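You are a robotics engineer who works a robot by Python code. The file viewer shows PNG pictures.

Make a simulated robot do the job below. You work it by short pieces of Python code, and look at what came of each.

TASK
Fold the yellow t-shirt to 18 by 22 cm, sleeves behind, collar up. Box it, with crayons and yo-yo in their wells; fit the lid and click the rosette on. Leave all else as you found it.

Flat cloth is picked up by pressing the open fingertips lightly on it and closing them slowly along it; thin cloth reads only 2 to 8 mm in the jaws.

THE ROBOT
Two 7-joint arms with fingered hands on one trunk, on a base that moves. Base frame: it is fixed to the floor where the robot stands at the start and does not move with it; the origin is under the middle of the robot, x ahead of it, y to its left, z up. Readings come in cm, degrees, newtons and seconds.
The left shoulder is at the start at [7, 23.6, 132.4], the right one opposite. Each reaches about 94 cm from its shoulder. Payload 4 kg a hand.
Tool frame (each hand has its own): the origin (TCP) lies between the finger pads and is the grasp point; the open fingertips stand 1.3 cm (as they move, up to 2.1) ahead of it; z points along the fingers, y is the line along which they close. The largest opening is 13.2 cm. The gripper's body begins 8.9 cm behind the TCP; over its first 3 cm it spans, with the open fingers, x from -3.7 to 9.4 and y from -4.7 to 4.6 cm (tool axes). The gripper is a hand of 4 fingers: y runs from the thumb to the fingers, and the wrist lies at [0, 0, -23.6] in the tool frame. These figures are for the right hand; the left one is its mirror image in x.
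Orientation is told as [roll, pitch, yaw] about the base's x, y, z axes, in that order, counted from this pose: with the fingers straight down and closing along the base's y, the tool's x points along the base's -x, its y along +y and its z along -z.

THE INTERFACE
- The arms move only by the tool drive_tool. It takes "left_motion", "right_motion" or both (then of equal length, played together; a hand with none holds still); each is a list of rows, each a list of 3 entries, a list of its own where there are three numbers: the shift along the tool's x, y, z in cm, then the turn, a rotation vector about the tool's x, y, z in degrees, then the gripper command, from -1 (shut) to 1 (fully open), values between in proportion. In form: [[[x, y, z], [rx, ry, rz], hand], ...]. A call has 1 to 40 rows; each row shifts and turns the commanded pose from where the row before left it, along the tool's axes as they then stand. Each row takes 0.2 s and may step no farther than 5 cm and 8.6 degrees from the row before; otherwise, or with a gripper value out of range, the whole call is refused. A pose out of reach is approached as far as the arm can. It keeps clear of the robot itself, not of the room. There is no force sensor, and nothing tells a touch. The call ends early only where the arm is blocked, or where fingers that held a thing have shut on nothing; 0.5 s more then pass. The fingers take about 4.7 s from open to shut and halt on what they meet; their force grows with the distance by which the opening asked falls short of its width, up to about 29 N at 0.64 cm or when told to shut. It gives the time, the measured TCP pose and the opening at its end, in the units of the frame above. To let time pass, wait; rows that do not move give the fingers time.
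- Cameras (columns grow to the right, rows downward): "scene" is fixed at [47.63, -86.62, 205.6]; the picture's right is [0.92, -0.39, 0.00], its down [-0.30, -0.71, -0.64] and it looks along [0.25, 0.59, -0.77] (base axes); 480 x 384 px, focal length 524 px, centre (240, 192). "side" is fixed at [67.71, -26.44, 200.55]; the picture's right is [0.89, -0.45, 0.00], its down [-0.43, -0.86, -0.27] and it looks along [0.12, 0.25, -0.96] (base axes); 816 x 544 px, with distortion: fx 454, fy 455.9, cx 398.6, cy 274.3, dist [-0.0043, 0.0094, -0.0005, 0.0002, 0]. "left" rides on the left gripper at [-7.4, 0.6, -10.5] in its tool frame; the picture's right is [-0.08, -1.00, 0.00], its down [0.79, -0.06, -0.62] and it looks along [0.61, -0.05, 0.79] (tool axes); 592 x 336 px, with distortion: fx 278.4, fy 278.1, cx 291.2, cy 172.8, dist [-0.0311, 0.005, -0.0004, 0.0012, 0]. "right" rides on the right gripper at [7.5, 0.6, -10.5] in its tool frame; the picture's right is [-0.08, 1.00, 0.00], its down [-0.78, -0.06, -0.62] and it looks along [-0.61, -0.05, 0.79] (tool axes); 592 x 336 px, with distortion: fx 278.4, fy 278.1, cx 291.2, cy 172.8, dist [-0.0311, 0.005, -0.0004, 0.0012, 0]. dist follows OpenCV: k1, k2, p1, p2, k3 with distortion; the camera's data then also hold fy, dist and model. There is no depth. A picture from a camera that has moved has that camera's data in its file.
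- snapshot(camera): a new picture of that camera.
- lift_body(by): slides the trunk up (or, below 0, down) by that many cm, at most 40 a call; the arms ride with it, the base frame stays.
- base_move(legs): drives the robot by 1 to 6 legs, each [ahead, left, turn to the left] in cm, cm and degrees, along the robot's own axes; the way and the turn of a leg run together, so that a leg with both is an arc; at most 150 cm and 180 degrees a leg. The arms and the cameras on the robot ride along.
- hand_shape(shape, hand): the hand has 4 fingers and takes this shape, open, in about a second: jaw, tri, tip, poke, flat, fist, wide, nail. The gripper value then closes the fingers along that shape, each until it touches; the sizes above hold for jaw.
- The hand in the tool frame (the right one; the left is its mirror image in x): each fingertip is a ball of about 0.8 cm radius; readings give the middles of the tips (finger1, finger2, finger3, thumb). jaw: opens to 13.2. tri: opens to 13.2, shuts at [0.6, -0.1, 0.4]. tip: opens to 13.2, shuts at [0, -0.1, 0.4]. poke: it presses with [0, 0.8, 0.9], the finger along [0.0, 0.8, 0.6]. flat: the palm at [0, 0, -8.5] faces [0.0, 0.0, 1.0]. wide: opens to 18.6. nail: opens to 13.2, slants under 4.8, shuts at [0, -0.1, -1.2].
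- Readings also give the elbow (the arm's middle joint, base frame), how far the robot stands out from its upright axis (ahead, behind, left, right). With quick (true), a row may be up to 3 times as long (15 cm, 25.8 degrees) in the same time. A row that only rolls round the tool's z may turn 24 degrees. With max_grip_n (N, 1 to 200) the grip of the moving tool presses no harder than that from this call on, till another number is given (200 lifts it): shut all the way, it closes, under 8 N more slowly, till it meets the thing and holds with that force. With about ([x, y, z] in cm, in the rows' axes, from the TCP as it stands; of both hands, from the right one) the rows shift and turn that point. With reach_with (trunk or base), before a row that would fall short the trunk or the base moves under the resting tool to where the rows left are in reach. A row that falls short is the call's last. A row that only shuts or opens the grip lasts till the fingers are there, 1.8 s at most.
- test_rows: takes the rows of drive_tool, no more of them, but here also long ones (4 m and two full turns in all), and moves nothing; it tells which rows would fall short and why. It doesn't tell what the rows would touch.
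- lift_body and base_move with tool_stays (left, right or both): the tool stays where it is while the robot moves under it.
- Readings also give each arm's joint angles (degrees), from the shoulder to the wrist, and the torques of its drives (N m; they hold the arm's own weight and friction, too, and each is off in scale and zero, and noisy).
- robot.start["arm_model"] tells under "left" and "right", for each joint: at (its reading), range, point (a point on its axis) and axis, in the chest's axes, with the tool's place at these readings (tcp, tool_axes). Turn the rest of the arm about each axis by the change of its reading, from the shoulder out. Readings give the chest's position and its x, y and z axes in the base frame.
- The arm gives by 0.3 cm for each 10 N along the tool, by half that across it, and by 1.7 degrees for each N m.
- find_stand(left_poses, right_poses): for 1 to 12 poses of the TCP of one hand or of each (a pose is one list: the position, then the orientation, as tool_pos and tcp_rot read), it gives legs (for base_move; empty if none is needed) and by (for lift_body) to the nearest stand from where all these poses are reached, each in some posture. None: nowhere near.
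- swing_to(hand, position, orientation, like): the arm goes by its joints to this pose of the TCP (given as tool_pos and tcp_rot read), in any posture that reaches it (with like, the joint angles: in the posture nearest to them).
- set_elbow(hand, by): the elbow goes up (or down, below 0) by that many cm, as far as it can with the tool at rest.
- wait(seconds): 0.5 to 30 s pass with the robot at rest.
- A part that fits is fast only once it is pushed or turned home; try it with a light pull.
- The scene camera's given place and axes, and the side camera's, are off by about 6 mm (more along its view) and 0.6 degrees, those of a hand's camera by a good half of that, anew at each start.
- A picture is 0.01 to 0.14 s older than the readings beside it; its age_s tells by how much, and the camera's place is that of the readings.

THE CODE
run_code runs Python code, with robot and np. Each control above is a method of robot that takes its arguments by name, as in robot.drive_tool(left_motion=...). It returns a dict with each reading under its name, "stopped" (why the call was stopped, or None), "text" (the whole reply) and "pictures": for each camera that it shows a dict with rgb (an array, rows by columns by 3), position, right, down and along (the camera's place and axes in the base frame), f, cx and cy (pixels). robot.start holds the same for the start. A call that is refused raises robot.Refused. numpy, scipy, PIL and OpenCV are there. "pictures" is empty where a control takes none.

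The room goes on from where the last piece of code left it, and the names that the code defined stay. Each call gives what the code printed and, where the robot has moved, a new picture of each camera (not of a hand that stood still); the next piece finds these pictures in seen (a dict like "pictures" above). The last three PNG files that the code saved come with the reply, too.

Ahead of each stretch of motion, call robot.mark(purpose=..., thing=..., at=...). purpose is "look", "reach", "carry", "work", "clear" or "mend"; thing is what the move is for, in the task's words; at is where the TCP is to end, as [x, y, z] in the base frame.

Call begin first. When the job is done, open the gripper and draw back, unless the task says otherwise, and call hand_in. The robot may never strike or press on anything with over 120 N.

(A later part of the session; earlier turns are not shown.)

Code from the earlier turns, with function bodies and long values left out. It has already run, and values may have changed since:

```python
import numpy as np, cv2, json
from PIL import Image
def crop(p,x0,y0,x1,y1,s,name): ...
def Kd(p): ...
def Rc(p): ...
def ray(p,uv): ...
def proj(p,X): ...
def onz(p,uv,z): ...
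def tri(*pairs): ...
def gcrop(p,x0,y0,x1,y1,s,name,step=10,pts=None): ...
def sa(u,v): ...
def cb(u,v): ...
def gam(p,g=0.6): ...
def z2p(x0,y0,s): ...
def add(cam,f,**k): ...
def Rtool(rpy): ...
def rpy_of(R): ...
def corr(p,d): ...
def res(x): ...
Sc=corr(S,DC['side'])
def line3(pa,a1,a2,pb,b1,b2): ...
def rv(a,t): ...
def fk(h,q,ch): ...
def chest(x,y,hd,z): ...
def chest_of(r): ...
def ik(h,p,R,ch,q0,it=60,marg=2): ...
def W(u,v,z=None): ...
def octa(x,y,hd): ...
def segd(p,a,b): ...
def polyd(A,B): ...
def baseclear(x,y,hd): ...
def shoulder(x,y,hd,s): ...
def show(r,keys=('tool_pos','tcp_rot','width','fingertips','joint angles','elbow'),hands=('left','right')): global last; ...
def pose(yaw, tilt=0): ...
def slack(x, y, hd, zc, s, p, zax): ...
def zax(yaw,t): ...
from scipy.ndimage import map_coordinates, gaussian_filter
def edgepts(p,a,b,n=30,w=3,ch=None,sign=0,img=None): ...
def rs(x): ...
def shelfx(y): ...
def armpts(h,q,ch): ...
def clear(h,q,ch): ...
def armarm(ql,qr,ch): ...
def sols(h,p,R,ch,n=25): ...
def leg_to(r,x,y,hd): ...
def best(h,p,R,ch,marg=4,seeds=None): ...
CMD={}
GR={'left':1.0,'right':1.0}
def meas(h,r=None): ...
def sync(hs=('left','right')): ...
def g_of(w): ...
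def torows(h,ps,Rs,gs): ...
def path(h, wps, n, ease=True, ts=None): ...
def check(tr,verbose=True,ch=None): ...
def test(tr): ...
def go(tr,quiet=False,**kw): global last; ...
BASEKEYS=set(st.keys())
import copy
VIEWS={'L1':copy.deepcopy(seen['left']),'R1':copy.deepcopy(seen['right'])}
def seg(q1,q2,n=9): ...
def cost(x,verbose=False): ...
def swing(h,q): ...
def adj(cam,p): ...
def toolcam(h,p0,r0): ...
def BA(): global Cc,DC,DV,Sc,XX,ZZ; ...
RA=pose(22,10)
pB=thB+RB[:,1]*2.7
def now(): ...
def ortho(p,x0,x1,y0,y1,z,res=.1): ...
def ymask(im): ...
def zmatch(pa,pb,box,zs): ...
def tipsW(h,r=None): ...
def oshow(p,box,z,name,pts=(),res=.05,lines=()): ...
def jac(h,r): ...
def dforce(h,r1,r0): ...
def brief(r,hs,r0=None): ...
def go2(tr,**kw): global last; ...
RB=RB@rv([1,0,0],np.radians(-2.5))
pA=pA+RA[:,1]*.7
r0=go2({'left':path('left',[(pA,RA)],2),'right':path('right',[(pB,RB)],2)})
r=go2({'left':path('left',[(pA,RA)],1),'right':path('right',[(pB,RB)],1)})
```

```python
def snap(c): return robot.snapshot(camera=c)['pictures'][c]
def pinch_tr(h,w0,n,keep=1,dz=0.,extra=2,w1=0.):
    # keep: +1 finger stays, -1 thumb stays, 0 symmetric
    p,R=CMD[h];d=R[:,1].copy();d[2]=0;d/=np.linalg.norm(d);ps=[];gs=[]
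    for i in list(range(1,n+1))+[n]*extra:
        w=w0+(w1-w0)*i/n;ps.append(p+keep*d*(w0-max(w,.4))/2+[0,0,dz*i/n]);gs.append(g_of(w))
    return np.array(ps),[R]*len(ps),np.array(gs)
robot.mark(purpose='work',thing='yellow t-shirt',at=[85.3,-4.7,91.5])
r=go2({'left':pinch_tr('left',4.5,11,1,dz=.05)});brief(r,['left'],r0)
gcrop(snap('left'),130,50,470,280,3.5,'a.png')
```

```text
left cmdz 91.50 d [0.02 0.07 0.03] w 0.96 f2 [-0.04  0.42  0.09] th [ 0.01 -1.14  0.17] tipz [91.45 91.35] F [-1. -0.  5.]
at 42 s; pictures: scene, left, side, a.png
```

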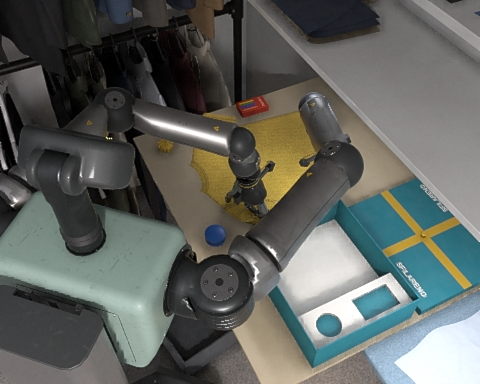

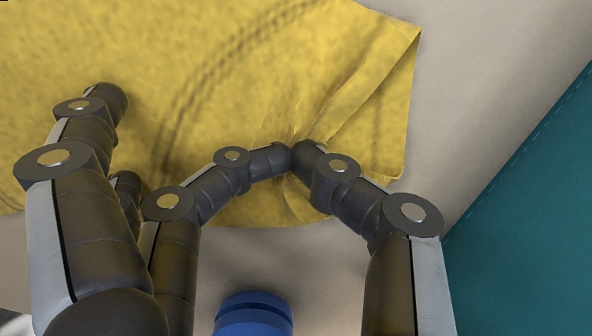

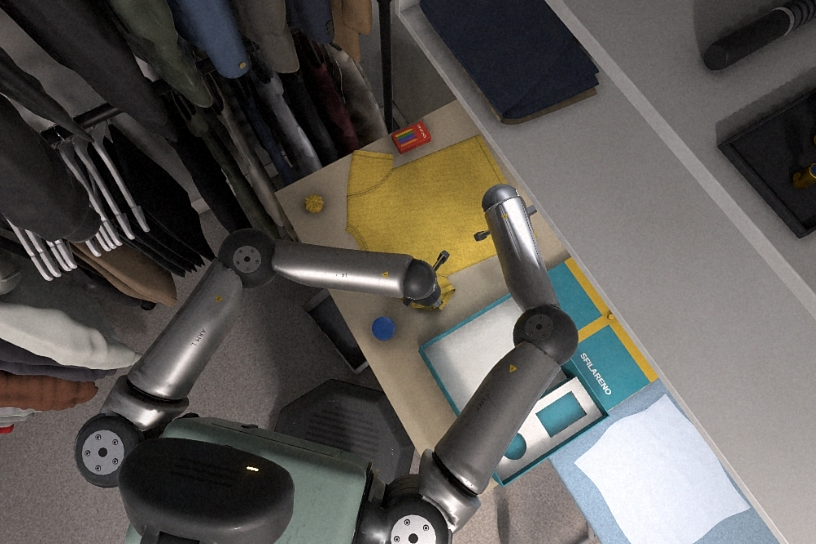

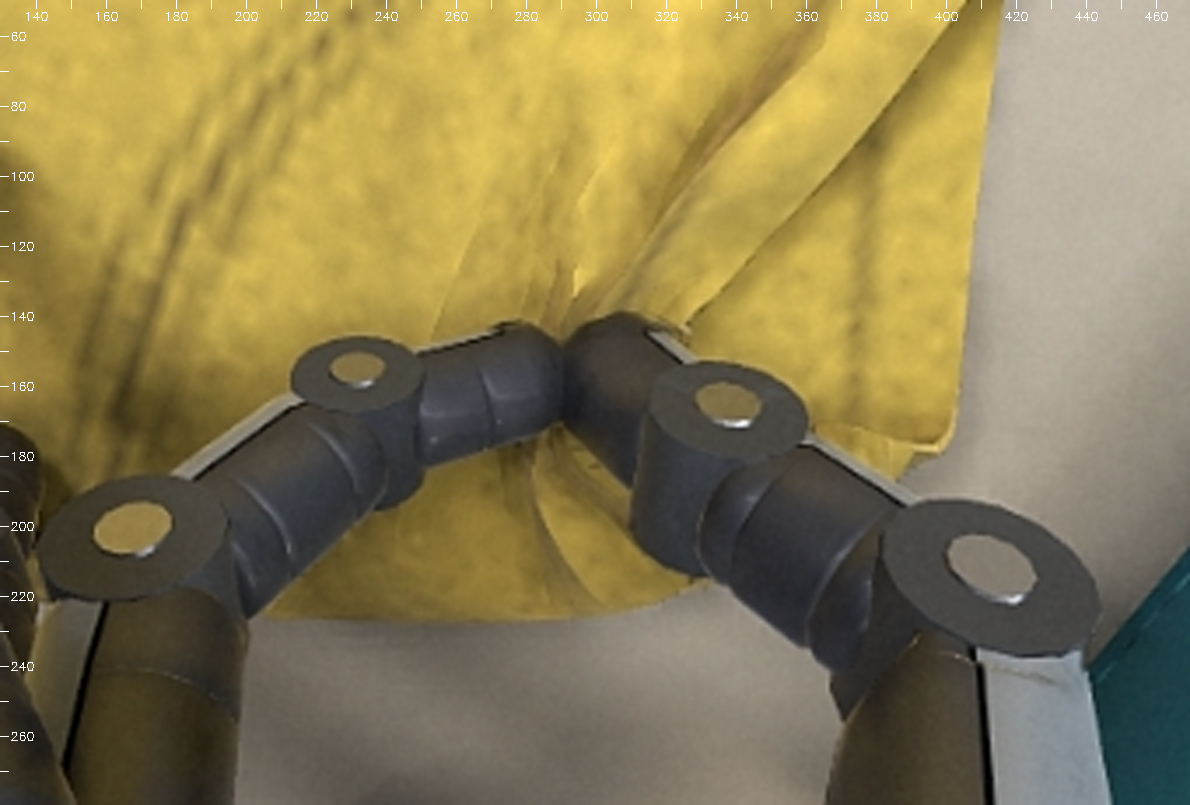

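```python
p,R=CMD['left']
r=go2({'left':path('left',[(p+[0,0,2.5],R)],4)});brief(r,['left'],r0)
gcrop(snap('left'),130,50,470,280,3.5,'a.png')
```

```text
left cmdz 94.00 d [ 0.06  0.05 -0.08] w 0.89 f2 [-0.04  0.42  0.09] th [ 0.06 -0.97  0.23] tipz [93.84 93.68] F [ 0. -1.  0.]
at 44 s; pictures: scene, left, side, a.png
```

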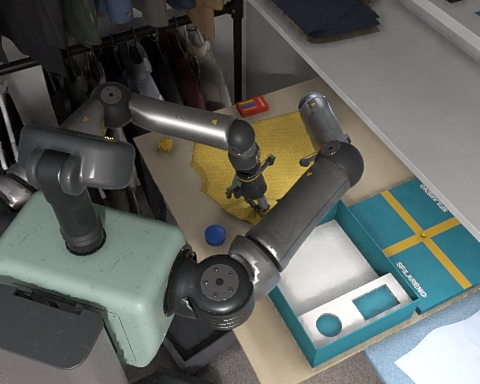

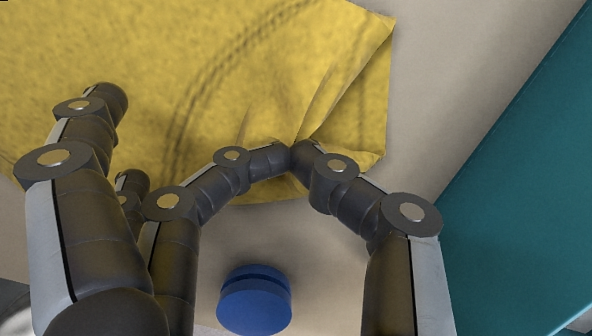

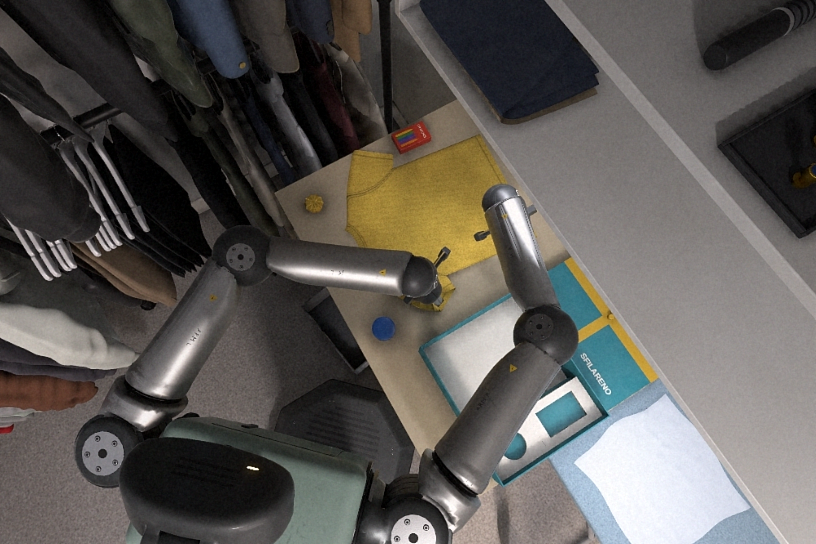

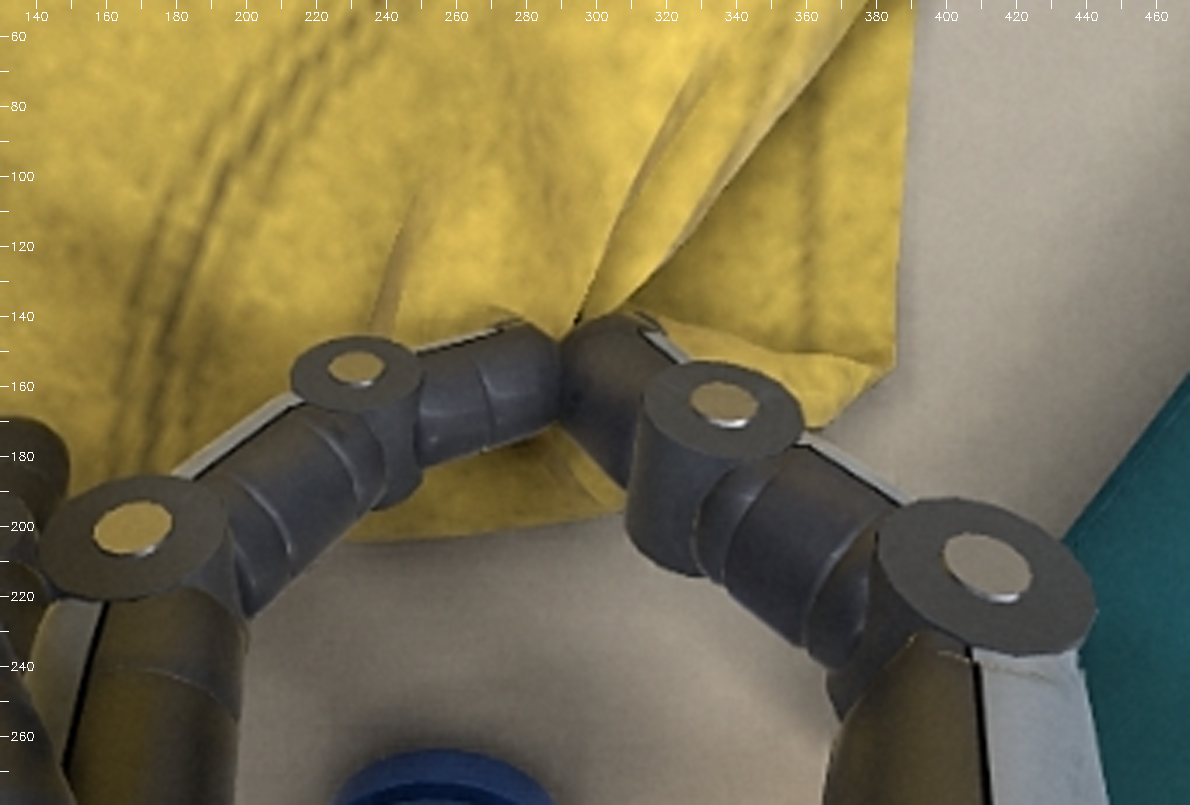

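```python
pc=adj('right',snap('right'));T=tipsW('right');print(T[[1,3]])
e=edgepts(pc,(150,35),(205,127),n=8,w=6);E=np.array([onz(pc,uv,90.6) for uv in e]);print(E[[0,3,7]])
ye=np.polyval(np.polyfit(E[:,0],E[:,1],1),T[3,0]);print('edge y',ye,'thumb inside by',T[3,1]-ye)
p,R=CMD['right'];sh=np.array([0,-(T[3,1]-ye-.15),0])
R2=R@rv([1,0,0],np.radians(1.0))
r=go2({'right':path('right',[(p+[0,0,.8],R),(p+sh+[0,0,.8],R2),(p+sh+[0,0,-.03],R2)],5,ts=[.3,.65,1])});brief(r,['right'],r0)
gcrop(snap('right'),130,50,470,280,3.5,'a.png')
r=go2({'right':pinch_tr('right',3.4,9,1,dz=0)});brief(r,['right'],r0)
gcrop(snap('right'),130,50,470,280,3.5,'b.png')
```

```text
[[115.45   1.02  91.34]
 [115.27  -4.11  91.26]]
[[109.15  -4.71  90.6 ]
 [110.75  -4.98  90.6 ]
 [113.78  -5.11  90.6 ]]
edge y -5.258349268213728 thumb inside by 1.1495274935233812
right cmdz 91.37 d [-0.   -0.07  0.38] w 3.37 f2 [0.03 2.49 0.53] th [ 0.01 -2.64  0.43] tipz [91.31 91.3 ] F [ 2. -0.  4.]
STOPPED stopped in row 8 (left hand): the held thing left the tool; the commanded pose is now the measured one
{'stopped in row 8 (left hand)': 'the held thing left the tool; the commanded pose is now the measured one'}
right cmdz 91.37 d [-0.09 -0.12  0.29] w 0.78 f2 [0.02 0.26 0.09] th [-0.04 -0.95  0.12] tipz [91.58 91.53] F [2. 1. 0.]
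at 53 s; pictures: scene, right, left, side, a.png, b.png
```

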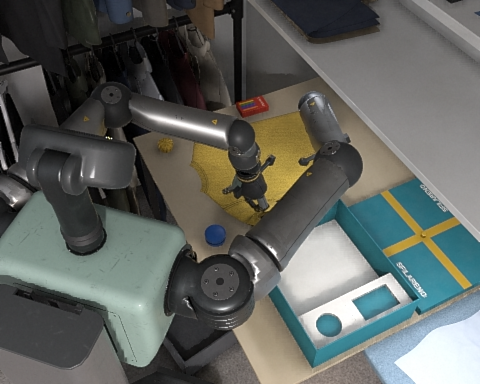

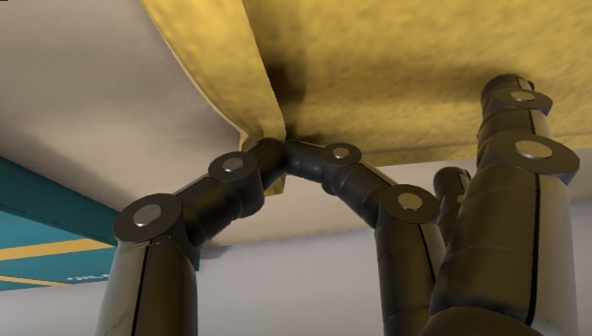

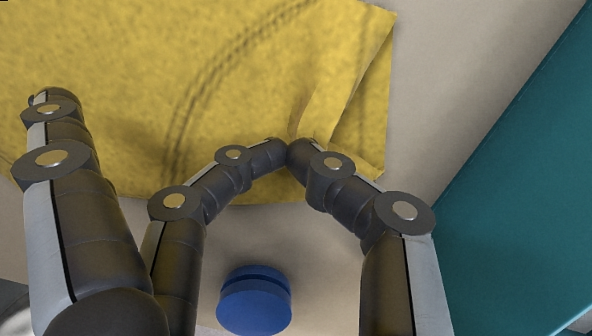

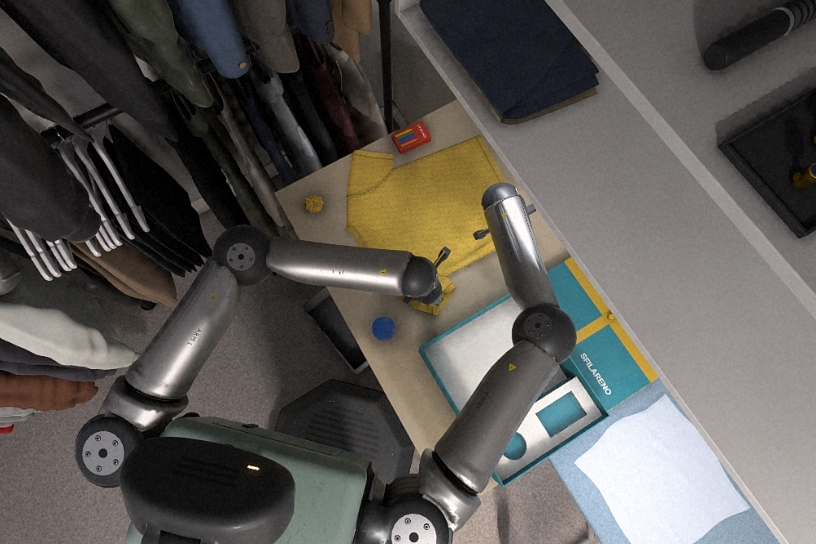

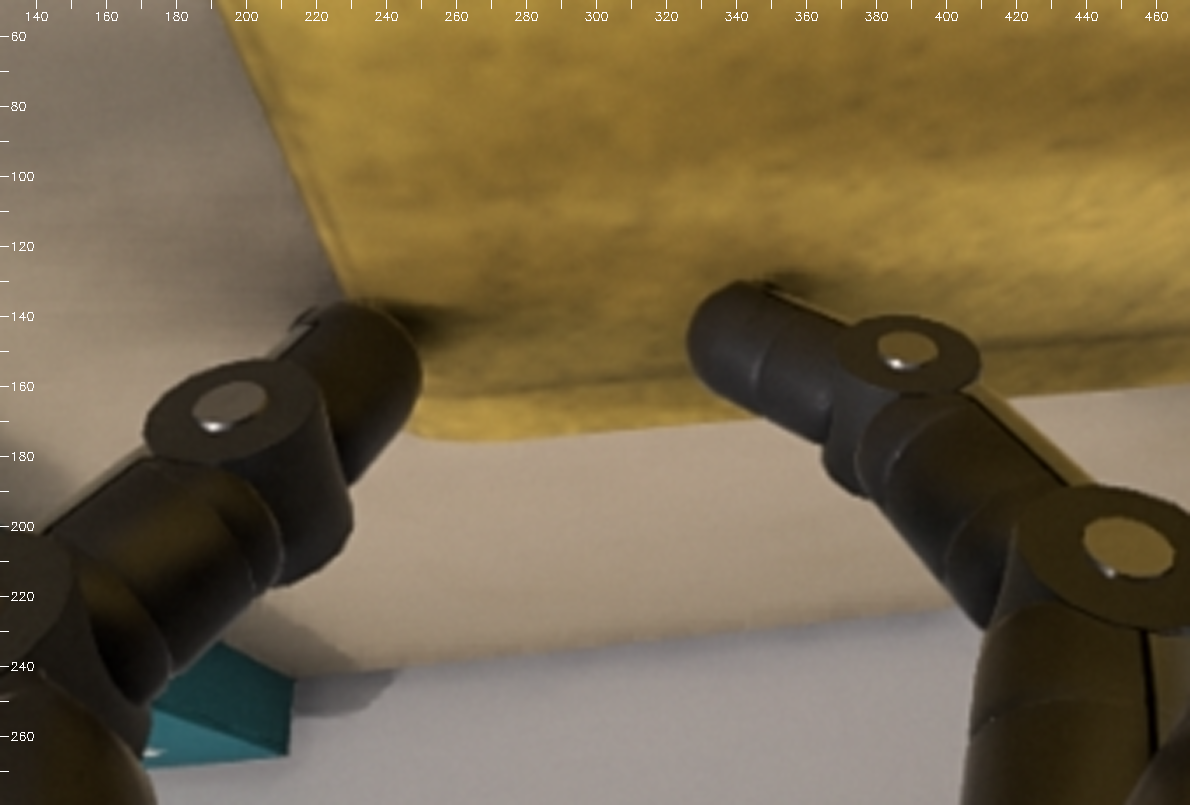

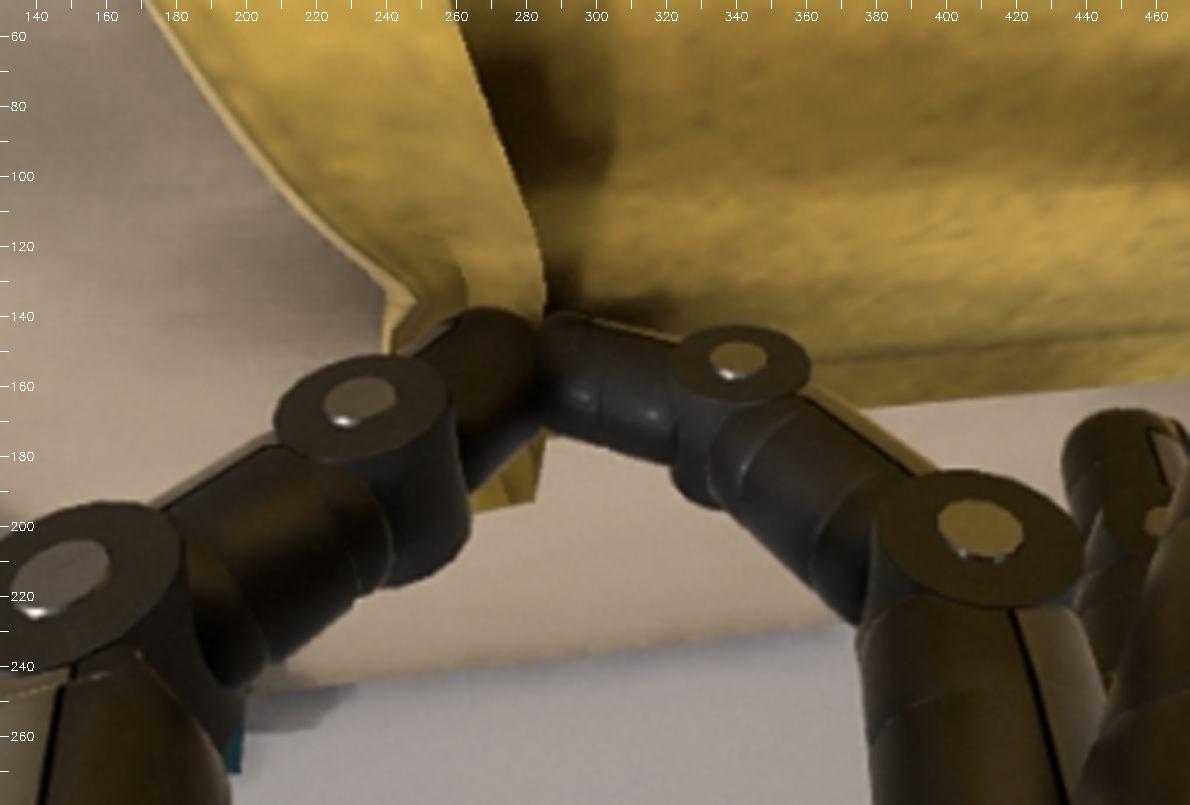

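```python
print(r['text'])
gcrop(snap('left'),130,50,470,280,3.5,'a.png')
gcrop(snap('side'),340,200,560,340,5,'b.png')
gcrop(snap('scene'),190,150,330,250,7,'c.png')
```

```text
t: 52.6
left_tool_pos: [85.32, -4.75, 93.87]
left_tcp_rot: [0.1, -10.1, 21.7]
left_width: 0.0
left_shape: tip
left_fingertips: [[-2.31, 9.21, -0.34], [0.03, 0.55, 0.44], [2.33, 9.16, -0.36], [0.09, -0.92, 0.27]]
left_joint angles: [103.8, -12.8, -105.8, 76.4, -69.9, 8.3, -116.9]
left_joint torques: [18.91, 2.51, 10.65, -3.07, 0.32, -0.73, -0.06]
left_elbow: [55.01, 5.6, 131.01]
right_tool_pos: [115.15, -1.18, 91.66]
right_tcp_rot: [2.4, -24.9, -3.2]
right_width: 0.78
right_shape: tip
right_fingertips: [[2.31, 8.63, 0.01], [0.02, 0.26, 0.09], [-2.27, 7.77, 0.32], [-0.04, -0.95, 0.12]]
right_joint angles: [101.0, 27.5, -122.5, 61.1, -66.5, -3.4, 87.2]
right_joint torques: [18.22, -1.14, 5.62, -2.26, 0.21, -0.61, -0.18]
right_elbow: [92.69, -27.6, 128.41]
right joints allow a turn about the tool's z of: [100.0, -270.0]
trunk travel left (down, up): [-71.8, 22.2]
robot x, y, heading: [39.21, -32.63, 49.8]
stands out: [82.0, 29.0, 30.0, 46.0]
chest position: [39.67, -32.58, 123.84]
chest axes: [[0.6502, 0.7597, -0.004], [-0.7597, 0.6502, 0.0014], [0.0037, 0.0021, 1.0]]
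stopped in row 8 (left hand): the held thing left the tool; the commanded pose is now the measured one
at 53 s; pictures: a.png, b.png, c.png
```

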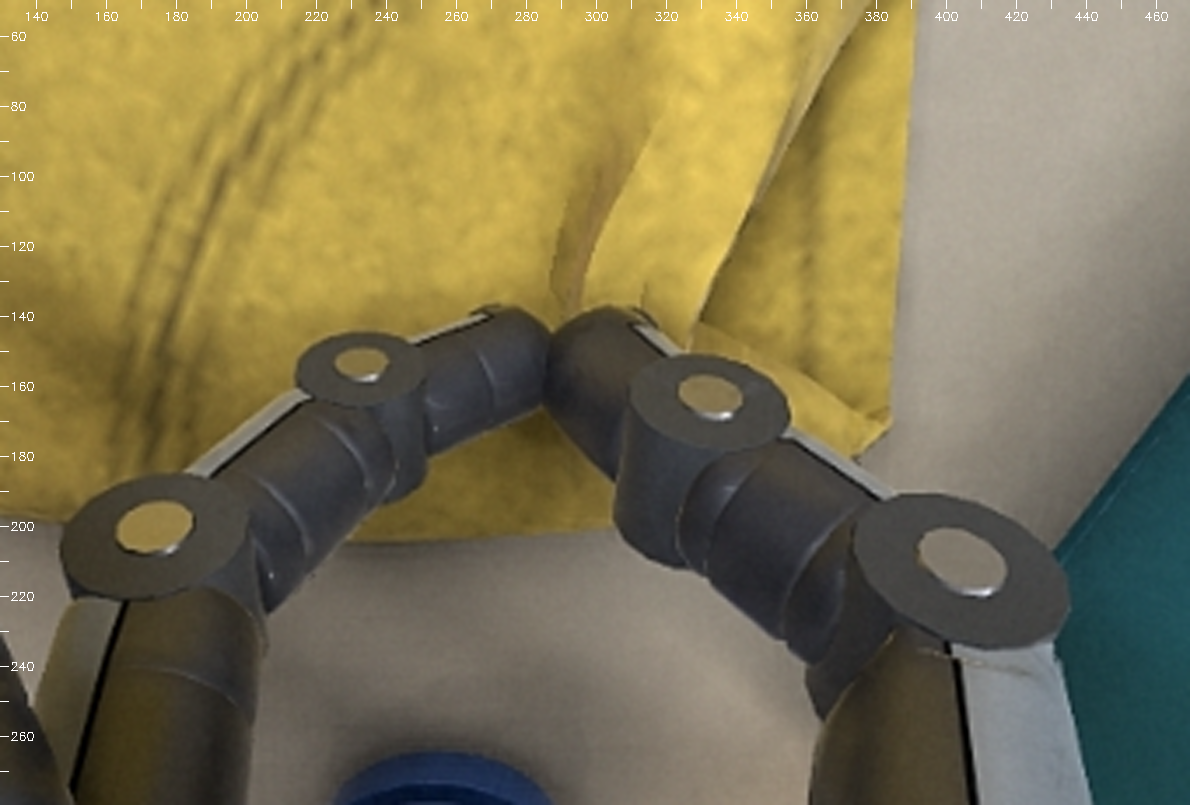

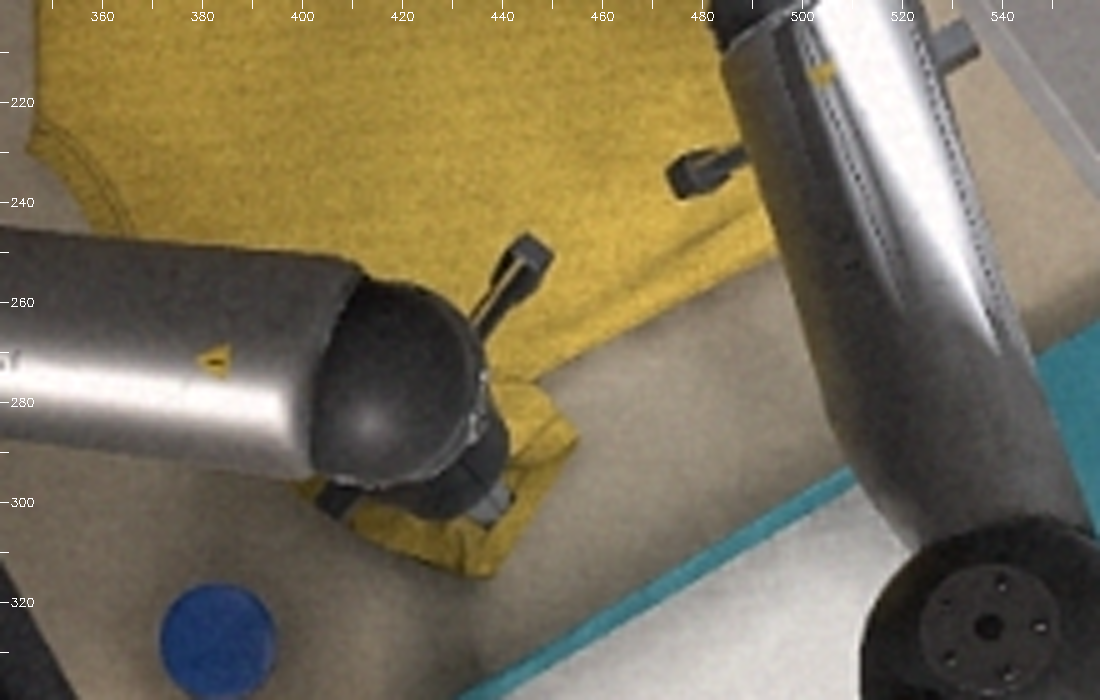

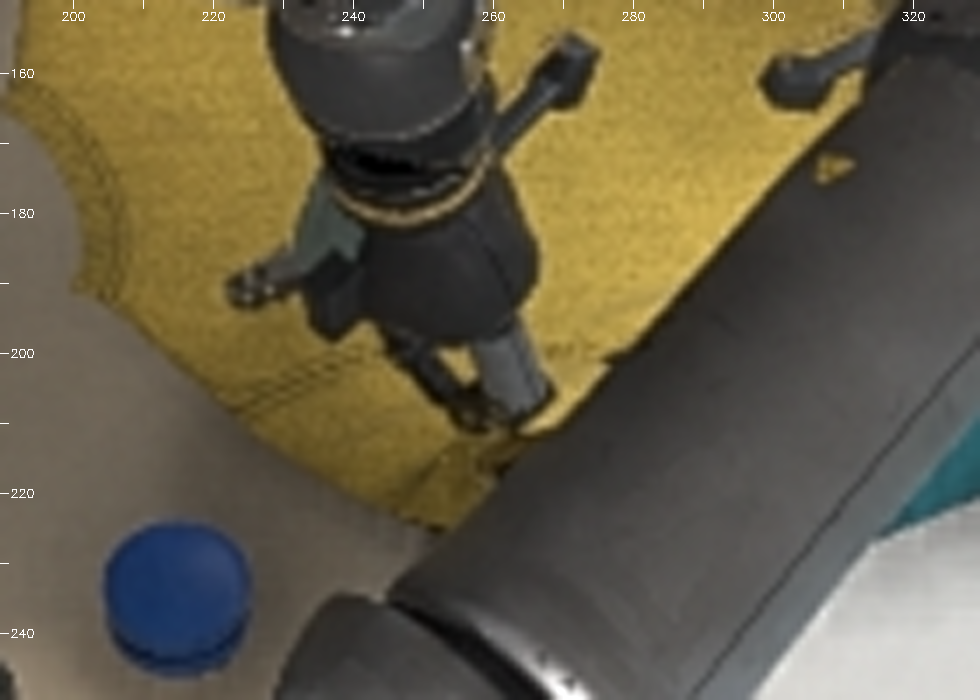

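```python
sync();GR['right']=g_of(.38)
pc=adj('left',snap('left'));cor=onz(pc,(384,172),90.6);print(cor,onz(Sc,(437.5,315),90.3),onz(pc,(396,14),90.6))
RA=pose(-8,10);pA=cor+RA[:,1]*(2.75+.5);pA[2]=92.9
robot.mark(purpose='mend',thing='yellow t-shirt',at=[float(a) for a in pA])
tr={'left':path('left',[(pA+[0,1,1.0],pose(2,10),3.6),(pA,RA,3.6)],7,ts=[.65,1])};check(tr);test(tr)
r=go2(tr);brief(r,['left','right'])
pc=adj('left',snap('left'))
gcrop(pc,130,20,470,280,3.5,'a.png');oshow(pc,(76,96,-18,4),90.6,'b.png',tipsW('left'),.03)
```

```text
[ 85.75 -11.38  90.6 ] [ 85.92 -11.7   90.3 ] [93.17 -6.93 90.6 ]
left err 0.03 shelf,box [19.3  5.6] ymax 10.6 qend [ 105.  -15. -110.   75.  -62.   14. -144.] step 0.7 5.3
arm-arm 8.9
every row is in reach
left fingertips at the last pose, as now bent (base frame): [[89.7, 0.6, 93.7], [86.3, -7.7, 92.5], [85.2, 1.3, 92.9], [86.1, -9.1, 92.7]]
left cmdz 92.90 d [0.05 0.03 0.01] w 3.29 f2 [-0.02  2.46  0.67] th [ 0.07 -2.75  0.44] tipz [92.24 92.47] F 
right cmdz 91.66 d [ 0.01 -0.02  0.04] w 0.18 f2 [0.05 0.63 0.38] th [ 0.01 -0.93  0.31] tipz [91.36 91.38] F
at 55 s; pictures: scene, right, left, side, a.png, b.png
```

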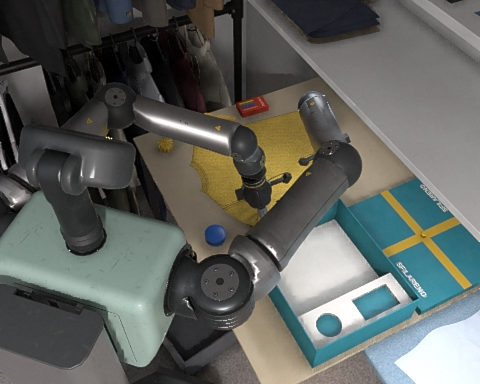

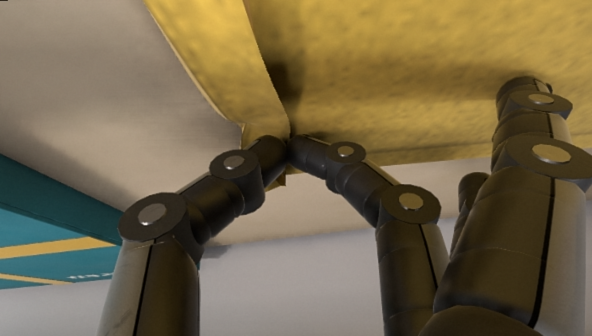

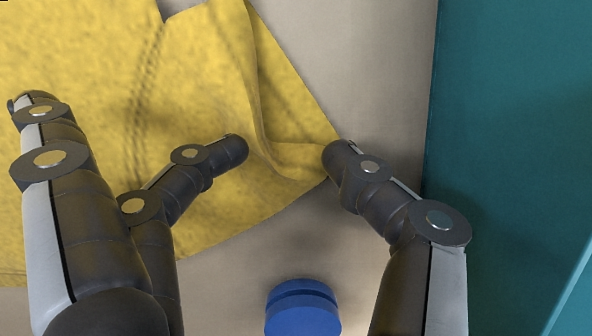

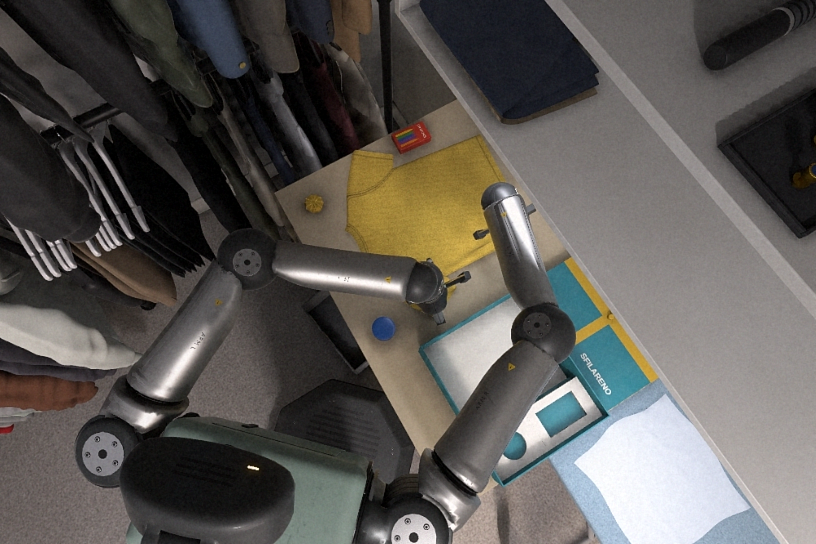

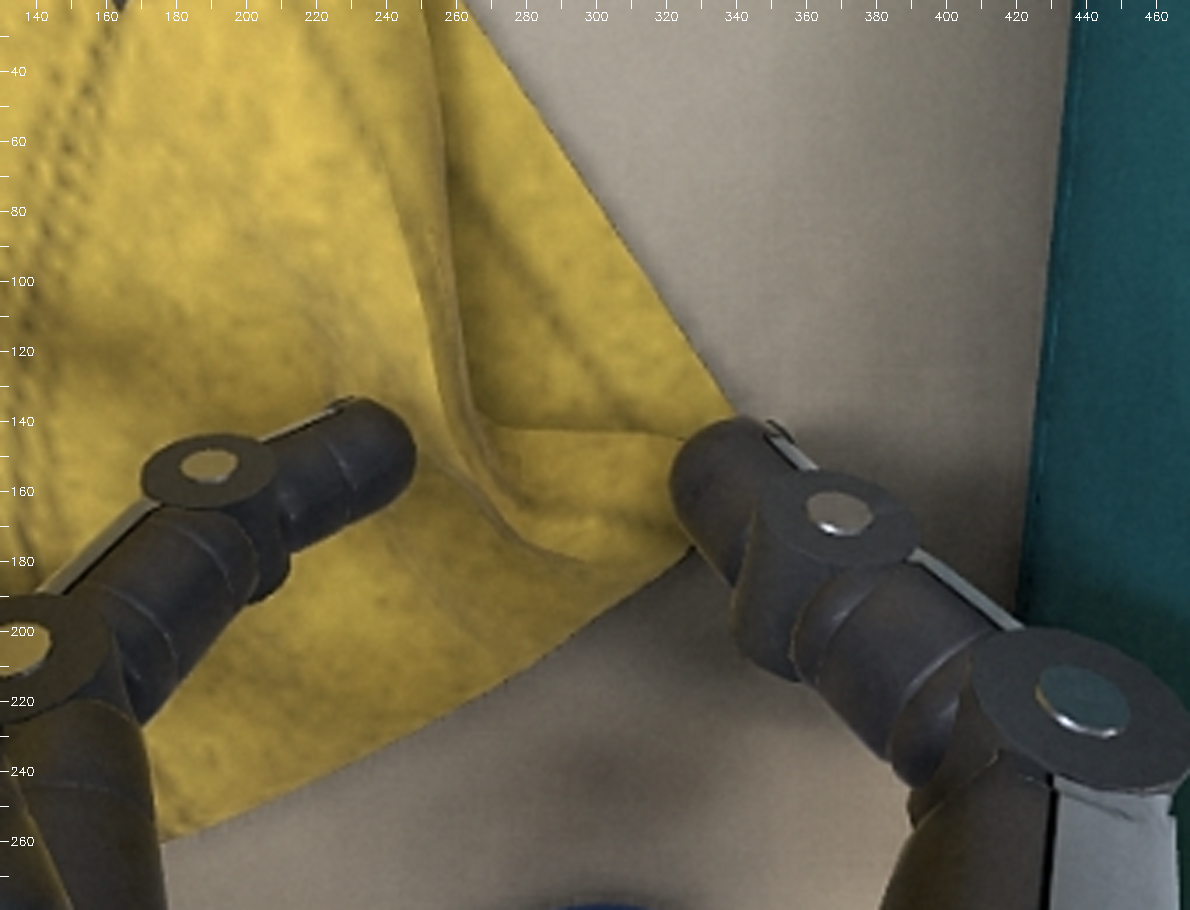

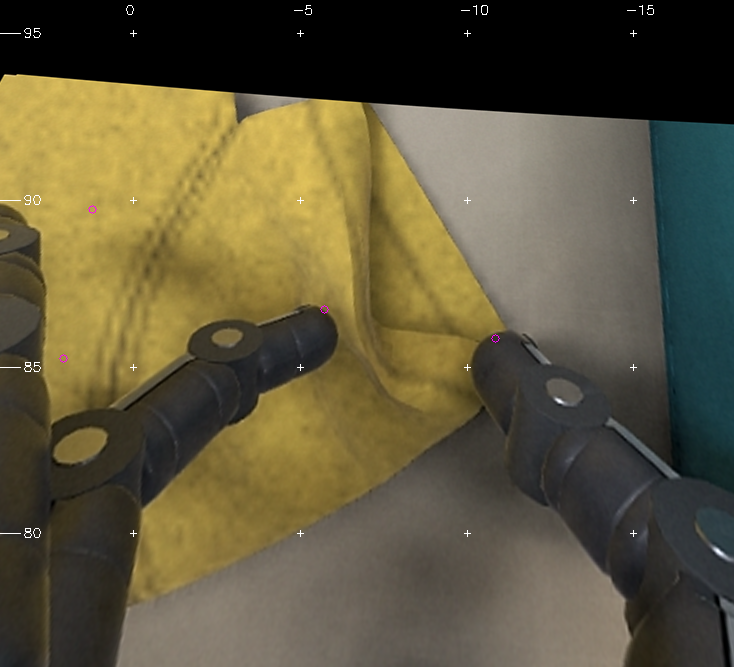

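```python
RA=RA@rv([1,0,0],np.radians(-2.8));pA=pA+[-.35,-.3,0];pA[2]=91.5
print((RA@np.array(last['left_fingertips'])[[1,3]].T)[2])
r=go2({'left':path('left',[(pA+[0,0,.7],RA),(pA,RA)],4)});brief(r,['left'],r0)
trL=pinch_tr('left',3.6,9,1,dz=.0,extra=3);n=len(trL[0])
pr,Rr2=CMD['right']
r=go2({'left':trL,'right':(np.array([pr]*n),[Rr2]*n,np.array([GR['right']]*6+[-1.]*(n-6)))},max_grip_n=14);brief(r,['left','right'],r0)
gcrop(snap('left'),130,50,470,280,3.5,'a.png');gcrop(snap('right'),130,50,470,280,3.5,'b.png')
```

```text
[-0.54 -0.58]
left cmdz 91.50 d [ 0.01 -0.03  0.29] w 3.37 f2 [-0.02  2.46  0.67] th [ 0.07 -2.75  0.44] tipz [91.25 91.22] F [-2. -1.  9.]
left cmdz 91.50 d [-0.03 -0.1   0.15] w 1.07 f2 [-0.03  0.34  0.11] th [ 0.03 -1.34  0.29] tipz [91.56 91.3 ] F [-1. -4.  4.]
right cmdz 91.66 d [ 0.02 -0.1   0.01] w 0.0 f2 [0.   0.4  0.38] th [ 0.   -0.7   0.35] tipz [91.34 91.33] F [ 1. -0.  2.]
at 60 s; pictures: scene, left, side, a.png, b.png
```

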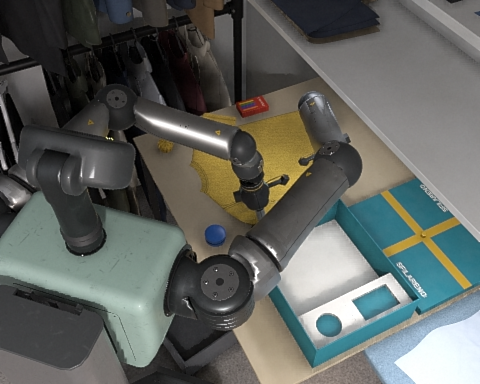

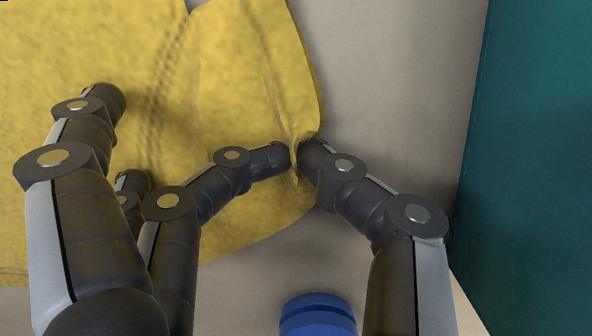

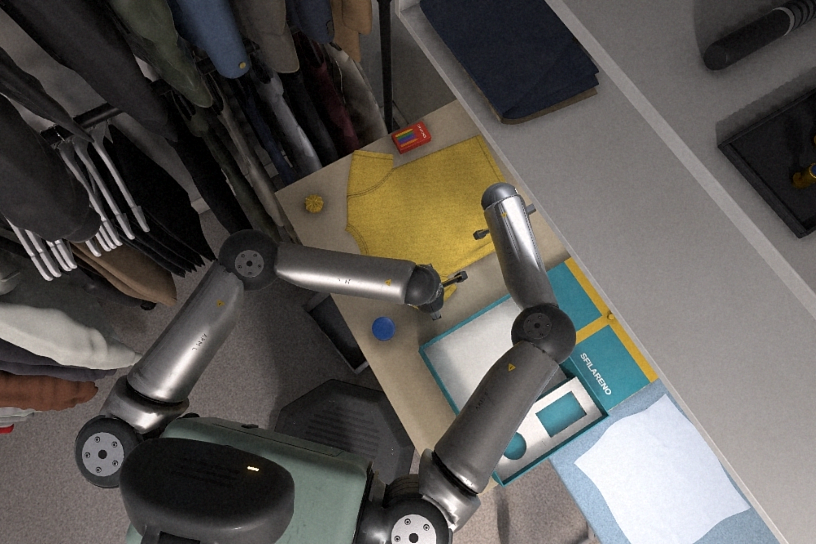

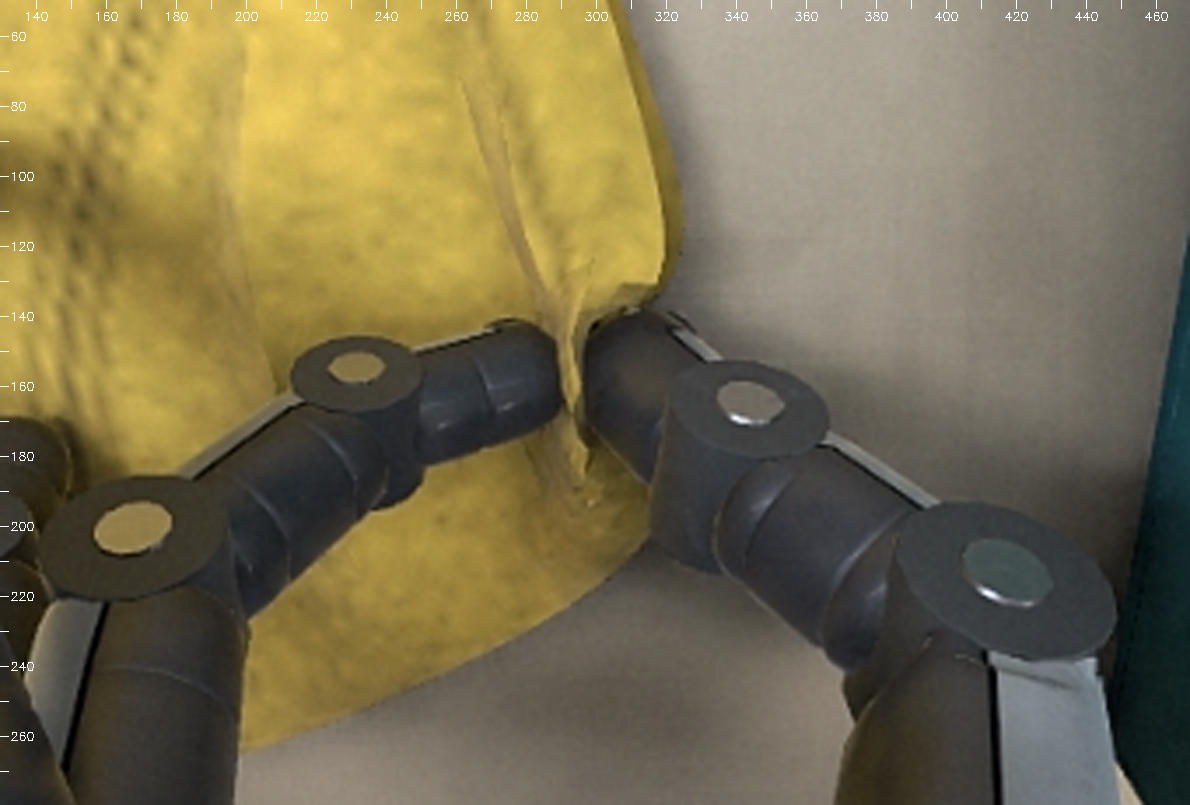

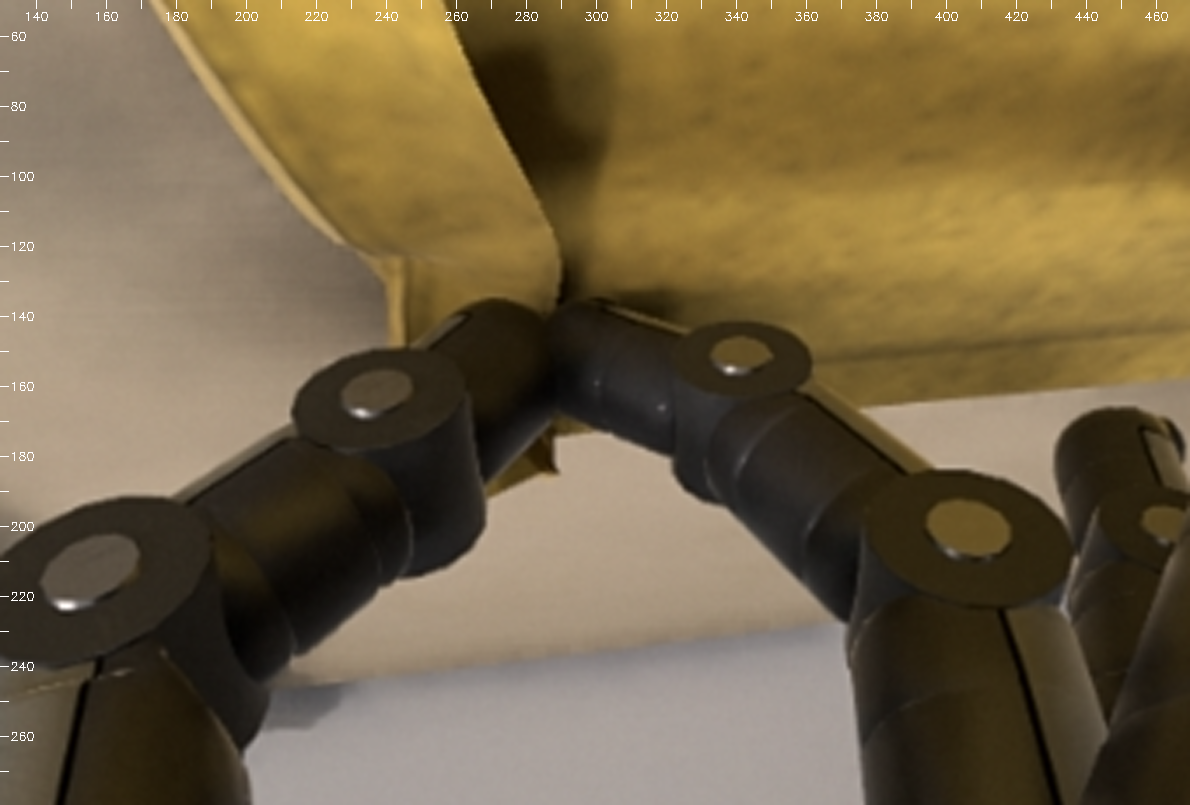

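```python
pc=adj('right',snap('right'));print([onz(pc,uv,90.6) for uv in[(240,122),(243,147),(289,124),(200,85)]])
p,R=CMD['right'];R2=R@rv([1,0,0],np.radians(-1.0))
pn=np.array([p[0],-1.9,91.38])
print((R2@np.array([[0,2.4,.53],[0,-2.6,.33]]).T)[2])
robot.mark(purpose='mend',thing='yellow t-shirt',at=[float(a) for a in pn])
r=go2({'right':path('right',[(p+[0,0,.9],R,.8),(pn+[0,0,1.5],R2,3.3),(pn+[0,0,1.2],R2,3.3)],7,ts=[.3,.8,1])});brief(r,['right','left'],r0)
pc=adj('right',snap('right'));gcrop(pc,130,50,470,280,3.5,'a.png');oshow(pc,(106,122,-9,7),90.6,'b.png',tipsW('right'),.025)
```

```text
[array([113.52,  -3.01,  90.6 ]), array([115.41,  -3.37,  90.6 ]), array([114.07,  -0.99,  90.6 ]), array([111.23,  -3.83,  90.6 ])]
[-0.35 -0.44]
right cmdz 92.58 d [ 0.08 -0.02 -0.05] w 3.22 f2 [0.09 2.4  0.53] th [-0.02 -2.48  0.39] tipz [92.12 92.07] F [ 2.  1. -1.]
left cmdz 91.50 d [-0.02 -0.08  0.14] w 1.07 f2 [-0.03  0.34  0.11] th [ 0.03 -1.34  0.29] tipz [91.55 91.29] F [-3. -3.  6.]
at 62 s; pictures: scene, right, side, a.png, b.png
```

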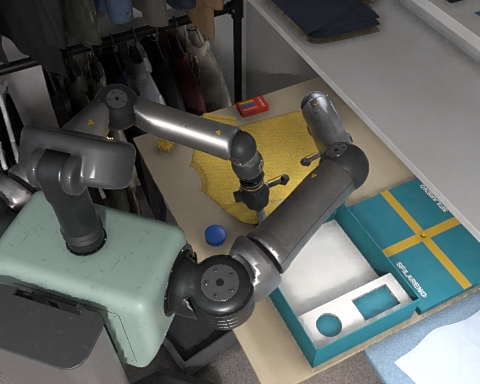

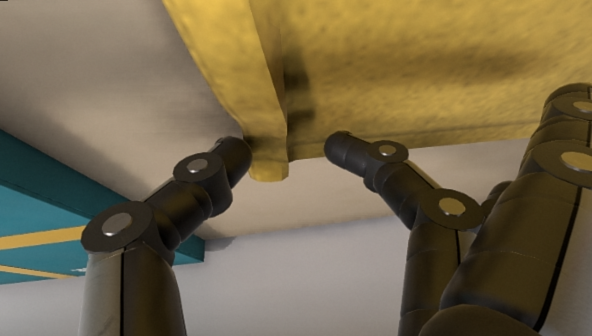

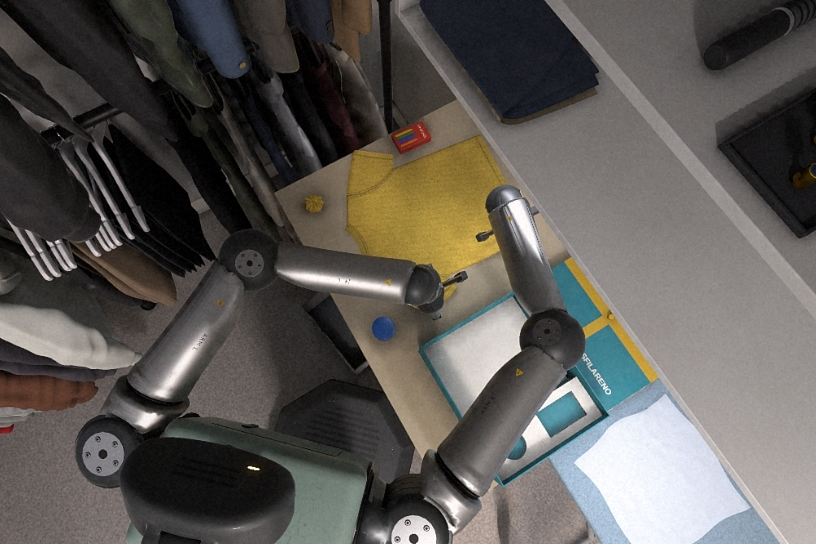

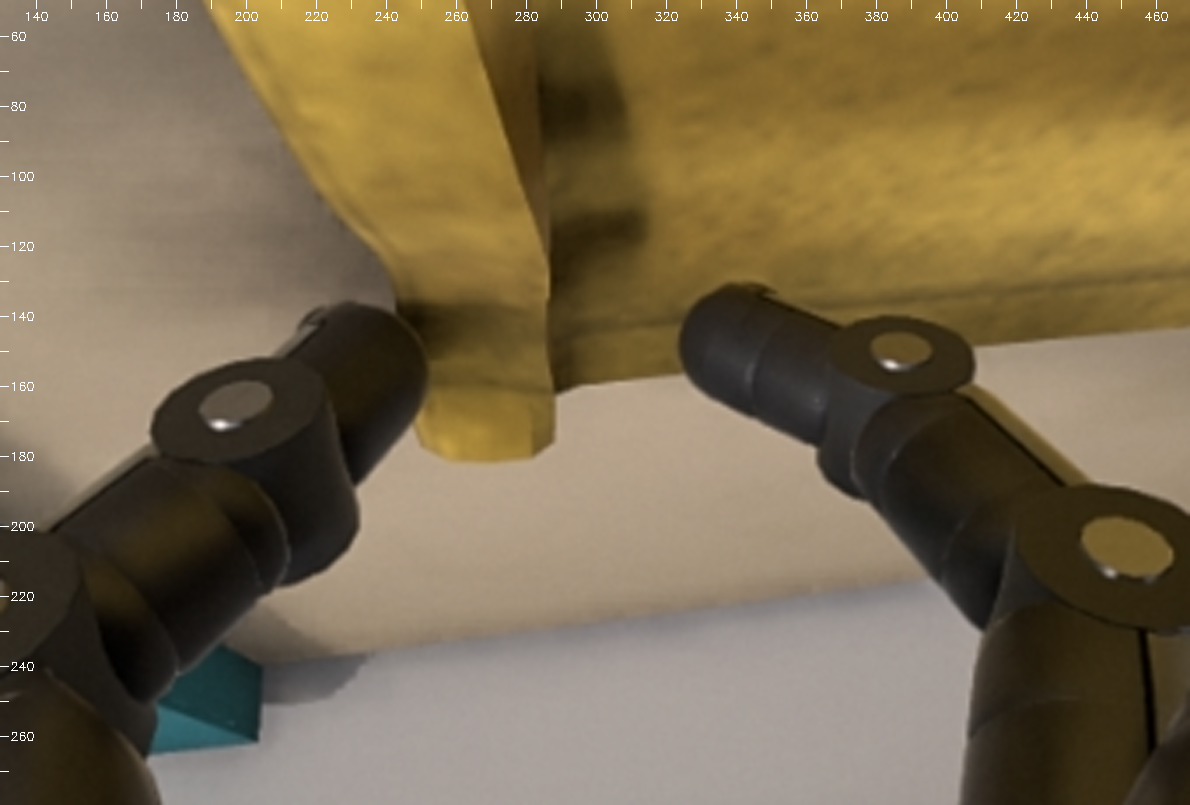

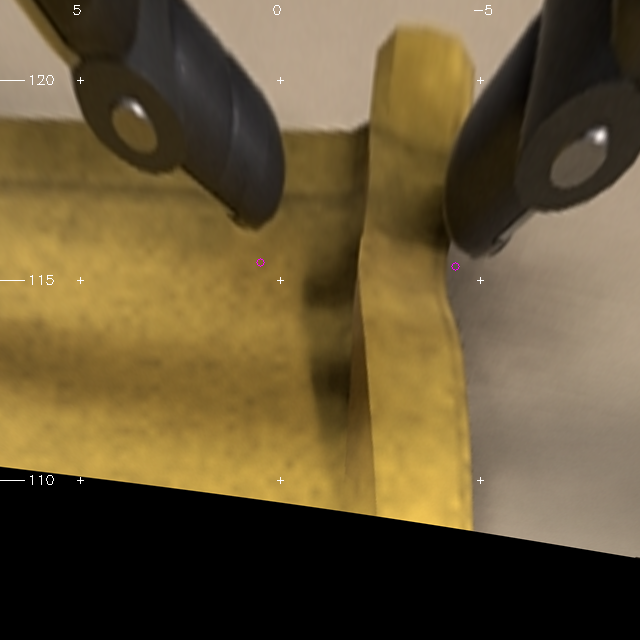

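```python
pn=pn+[0,-.5,0];pn[2]=91.45
r=go2({'right':path('right',[(pn+[0,-.15,1.0],R2),(pn,R2)],4,ts=[.4,1])});brief(r,['right'],r0)
gcrop(snap('right'),130,50,470,280,3.5,'a.png')
r=go2({'right':pinch_tr('right',3.3,9,0,dz=0,extra=3)});brief(r,['right','left'],r0)
gcrop(snap('right'),130,50,470,280,3.5,'b.png')
```

```text
right cmdz 91.45 d [ 0.02 -0.1   0.31] w 3.37 f2 [0.09 2.4  0.53] th [-0.03 -2.59  0.29] tipz [91.35 91.4 ] F [ 2. -1.  6.]
right cmdz 91.45 d [0.02 0.04 0.16] w 1.07 f2 [0.03 0.62 0.18] th [ 0.   -1.23  0.28] tipz [91.47 91.29] F [3. 1. 2.]
left cmdz 91.50 d [-0.04 -0.11  0.19] w 0.81 f2 [-0.02  0.39  0.18] th [-0.02 -1.32  0.3 ] tipz [91.53 91.34] F [-1. -3.  6.]
at 70 s; pictures: scene, right, side, a.png, b.png
```

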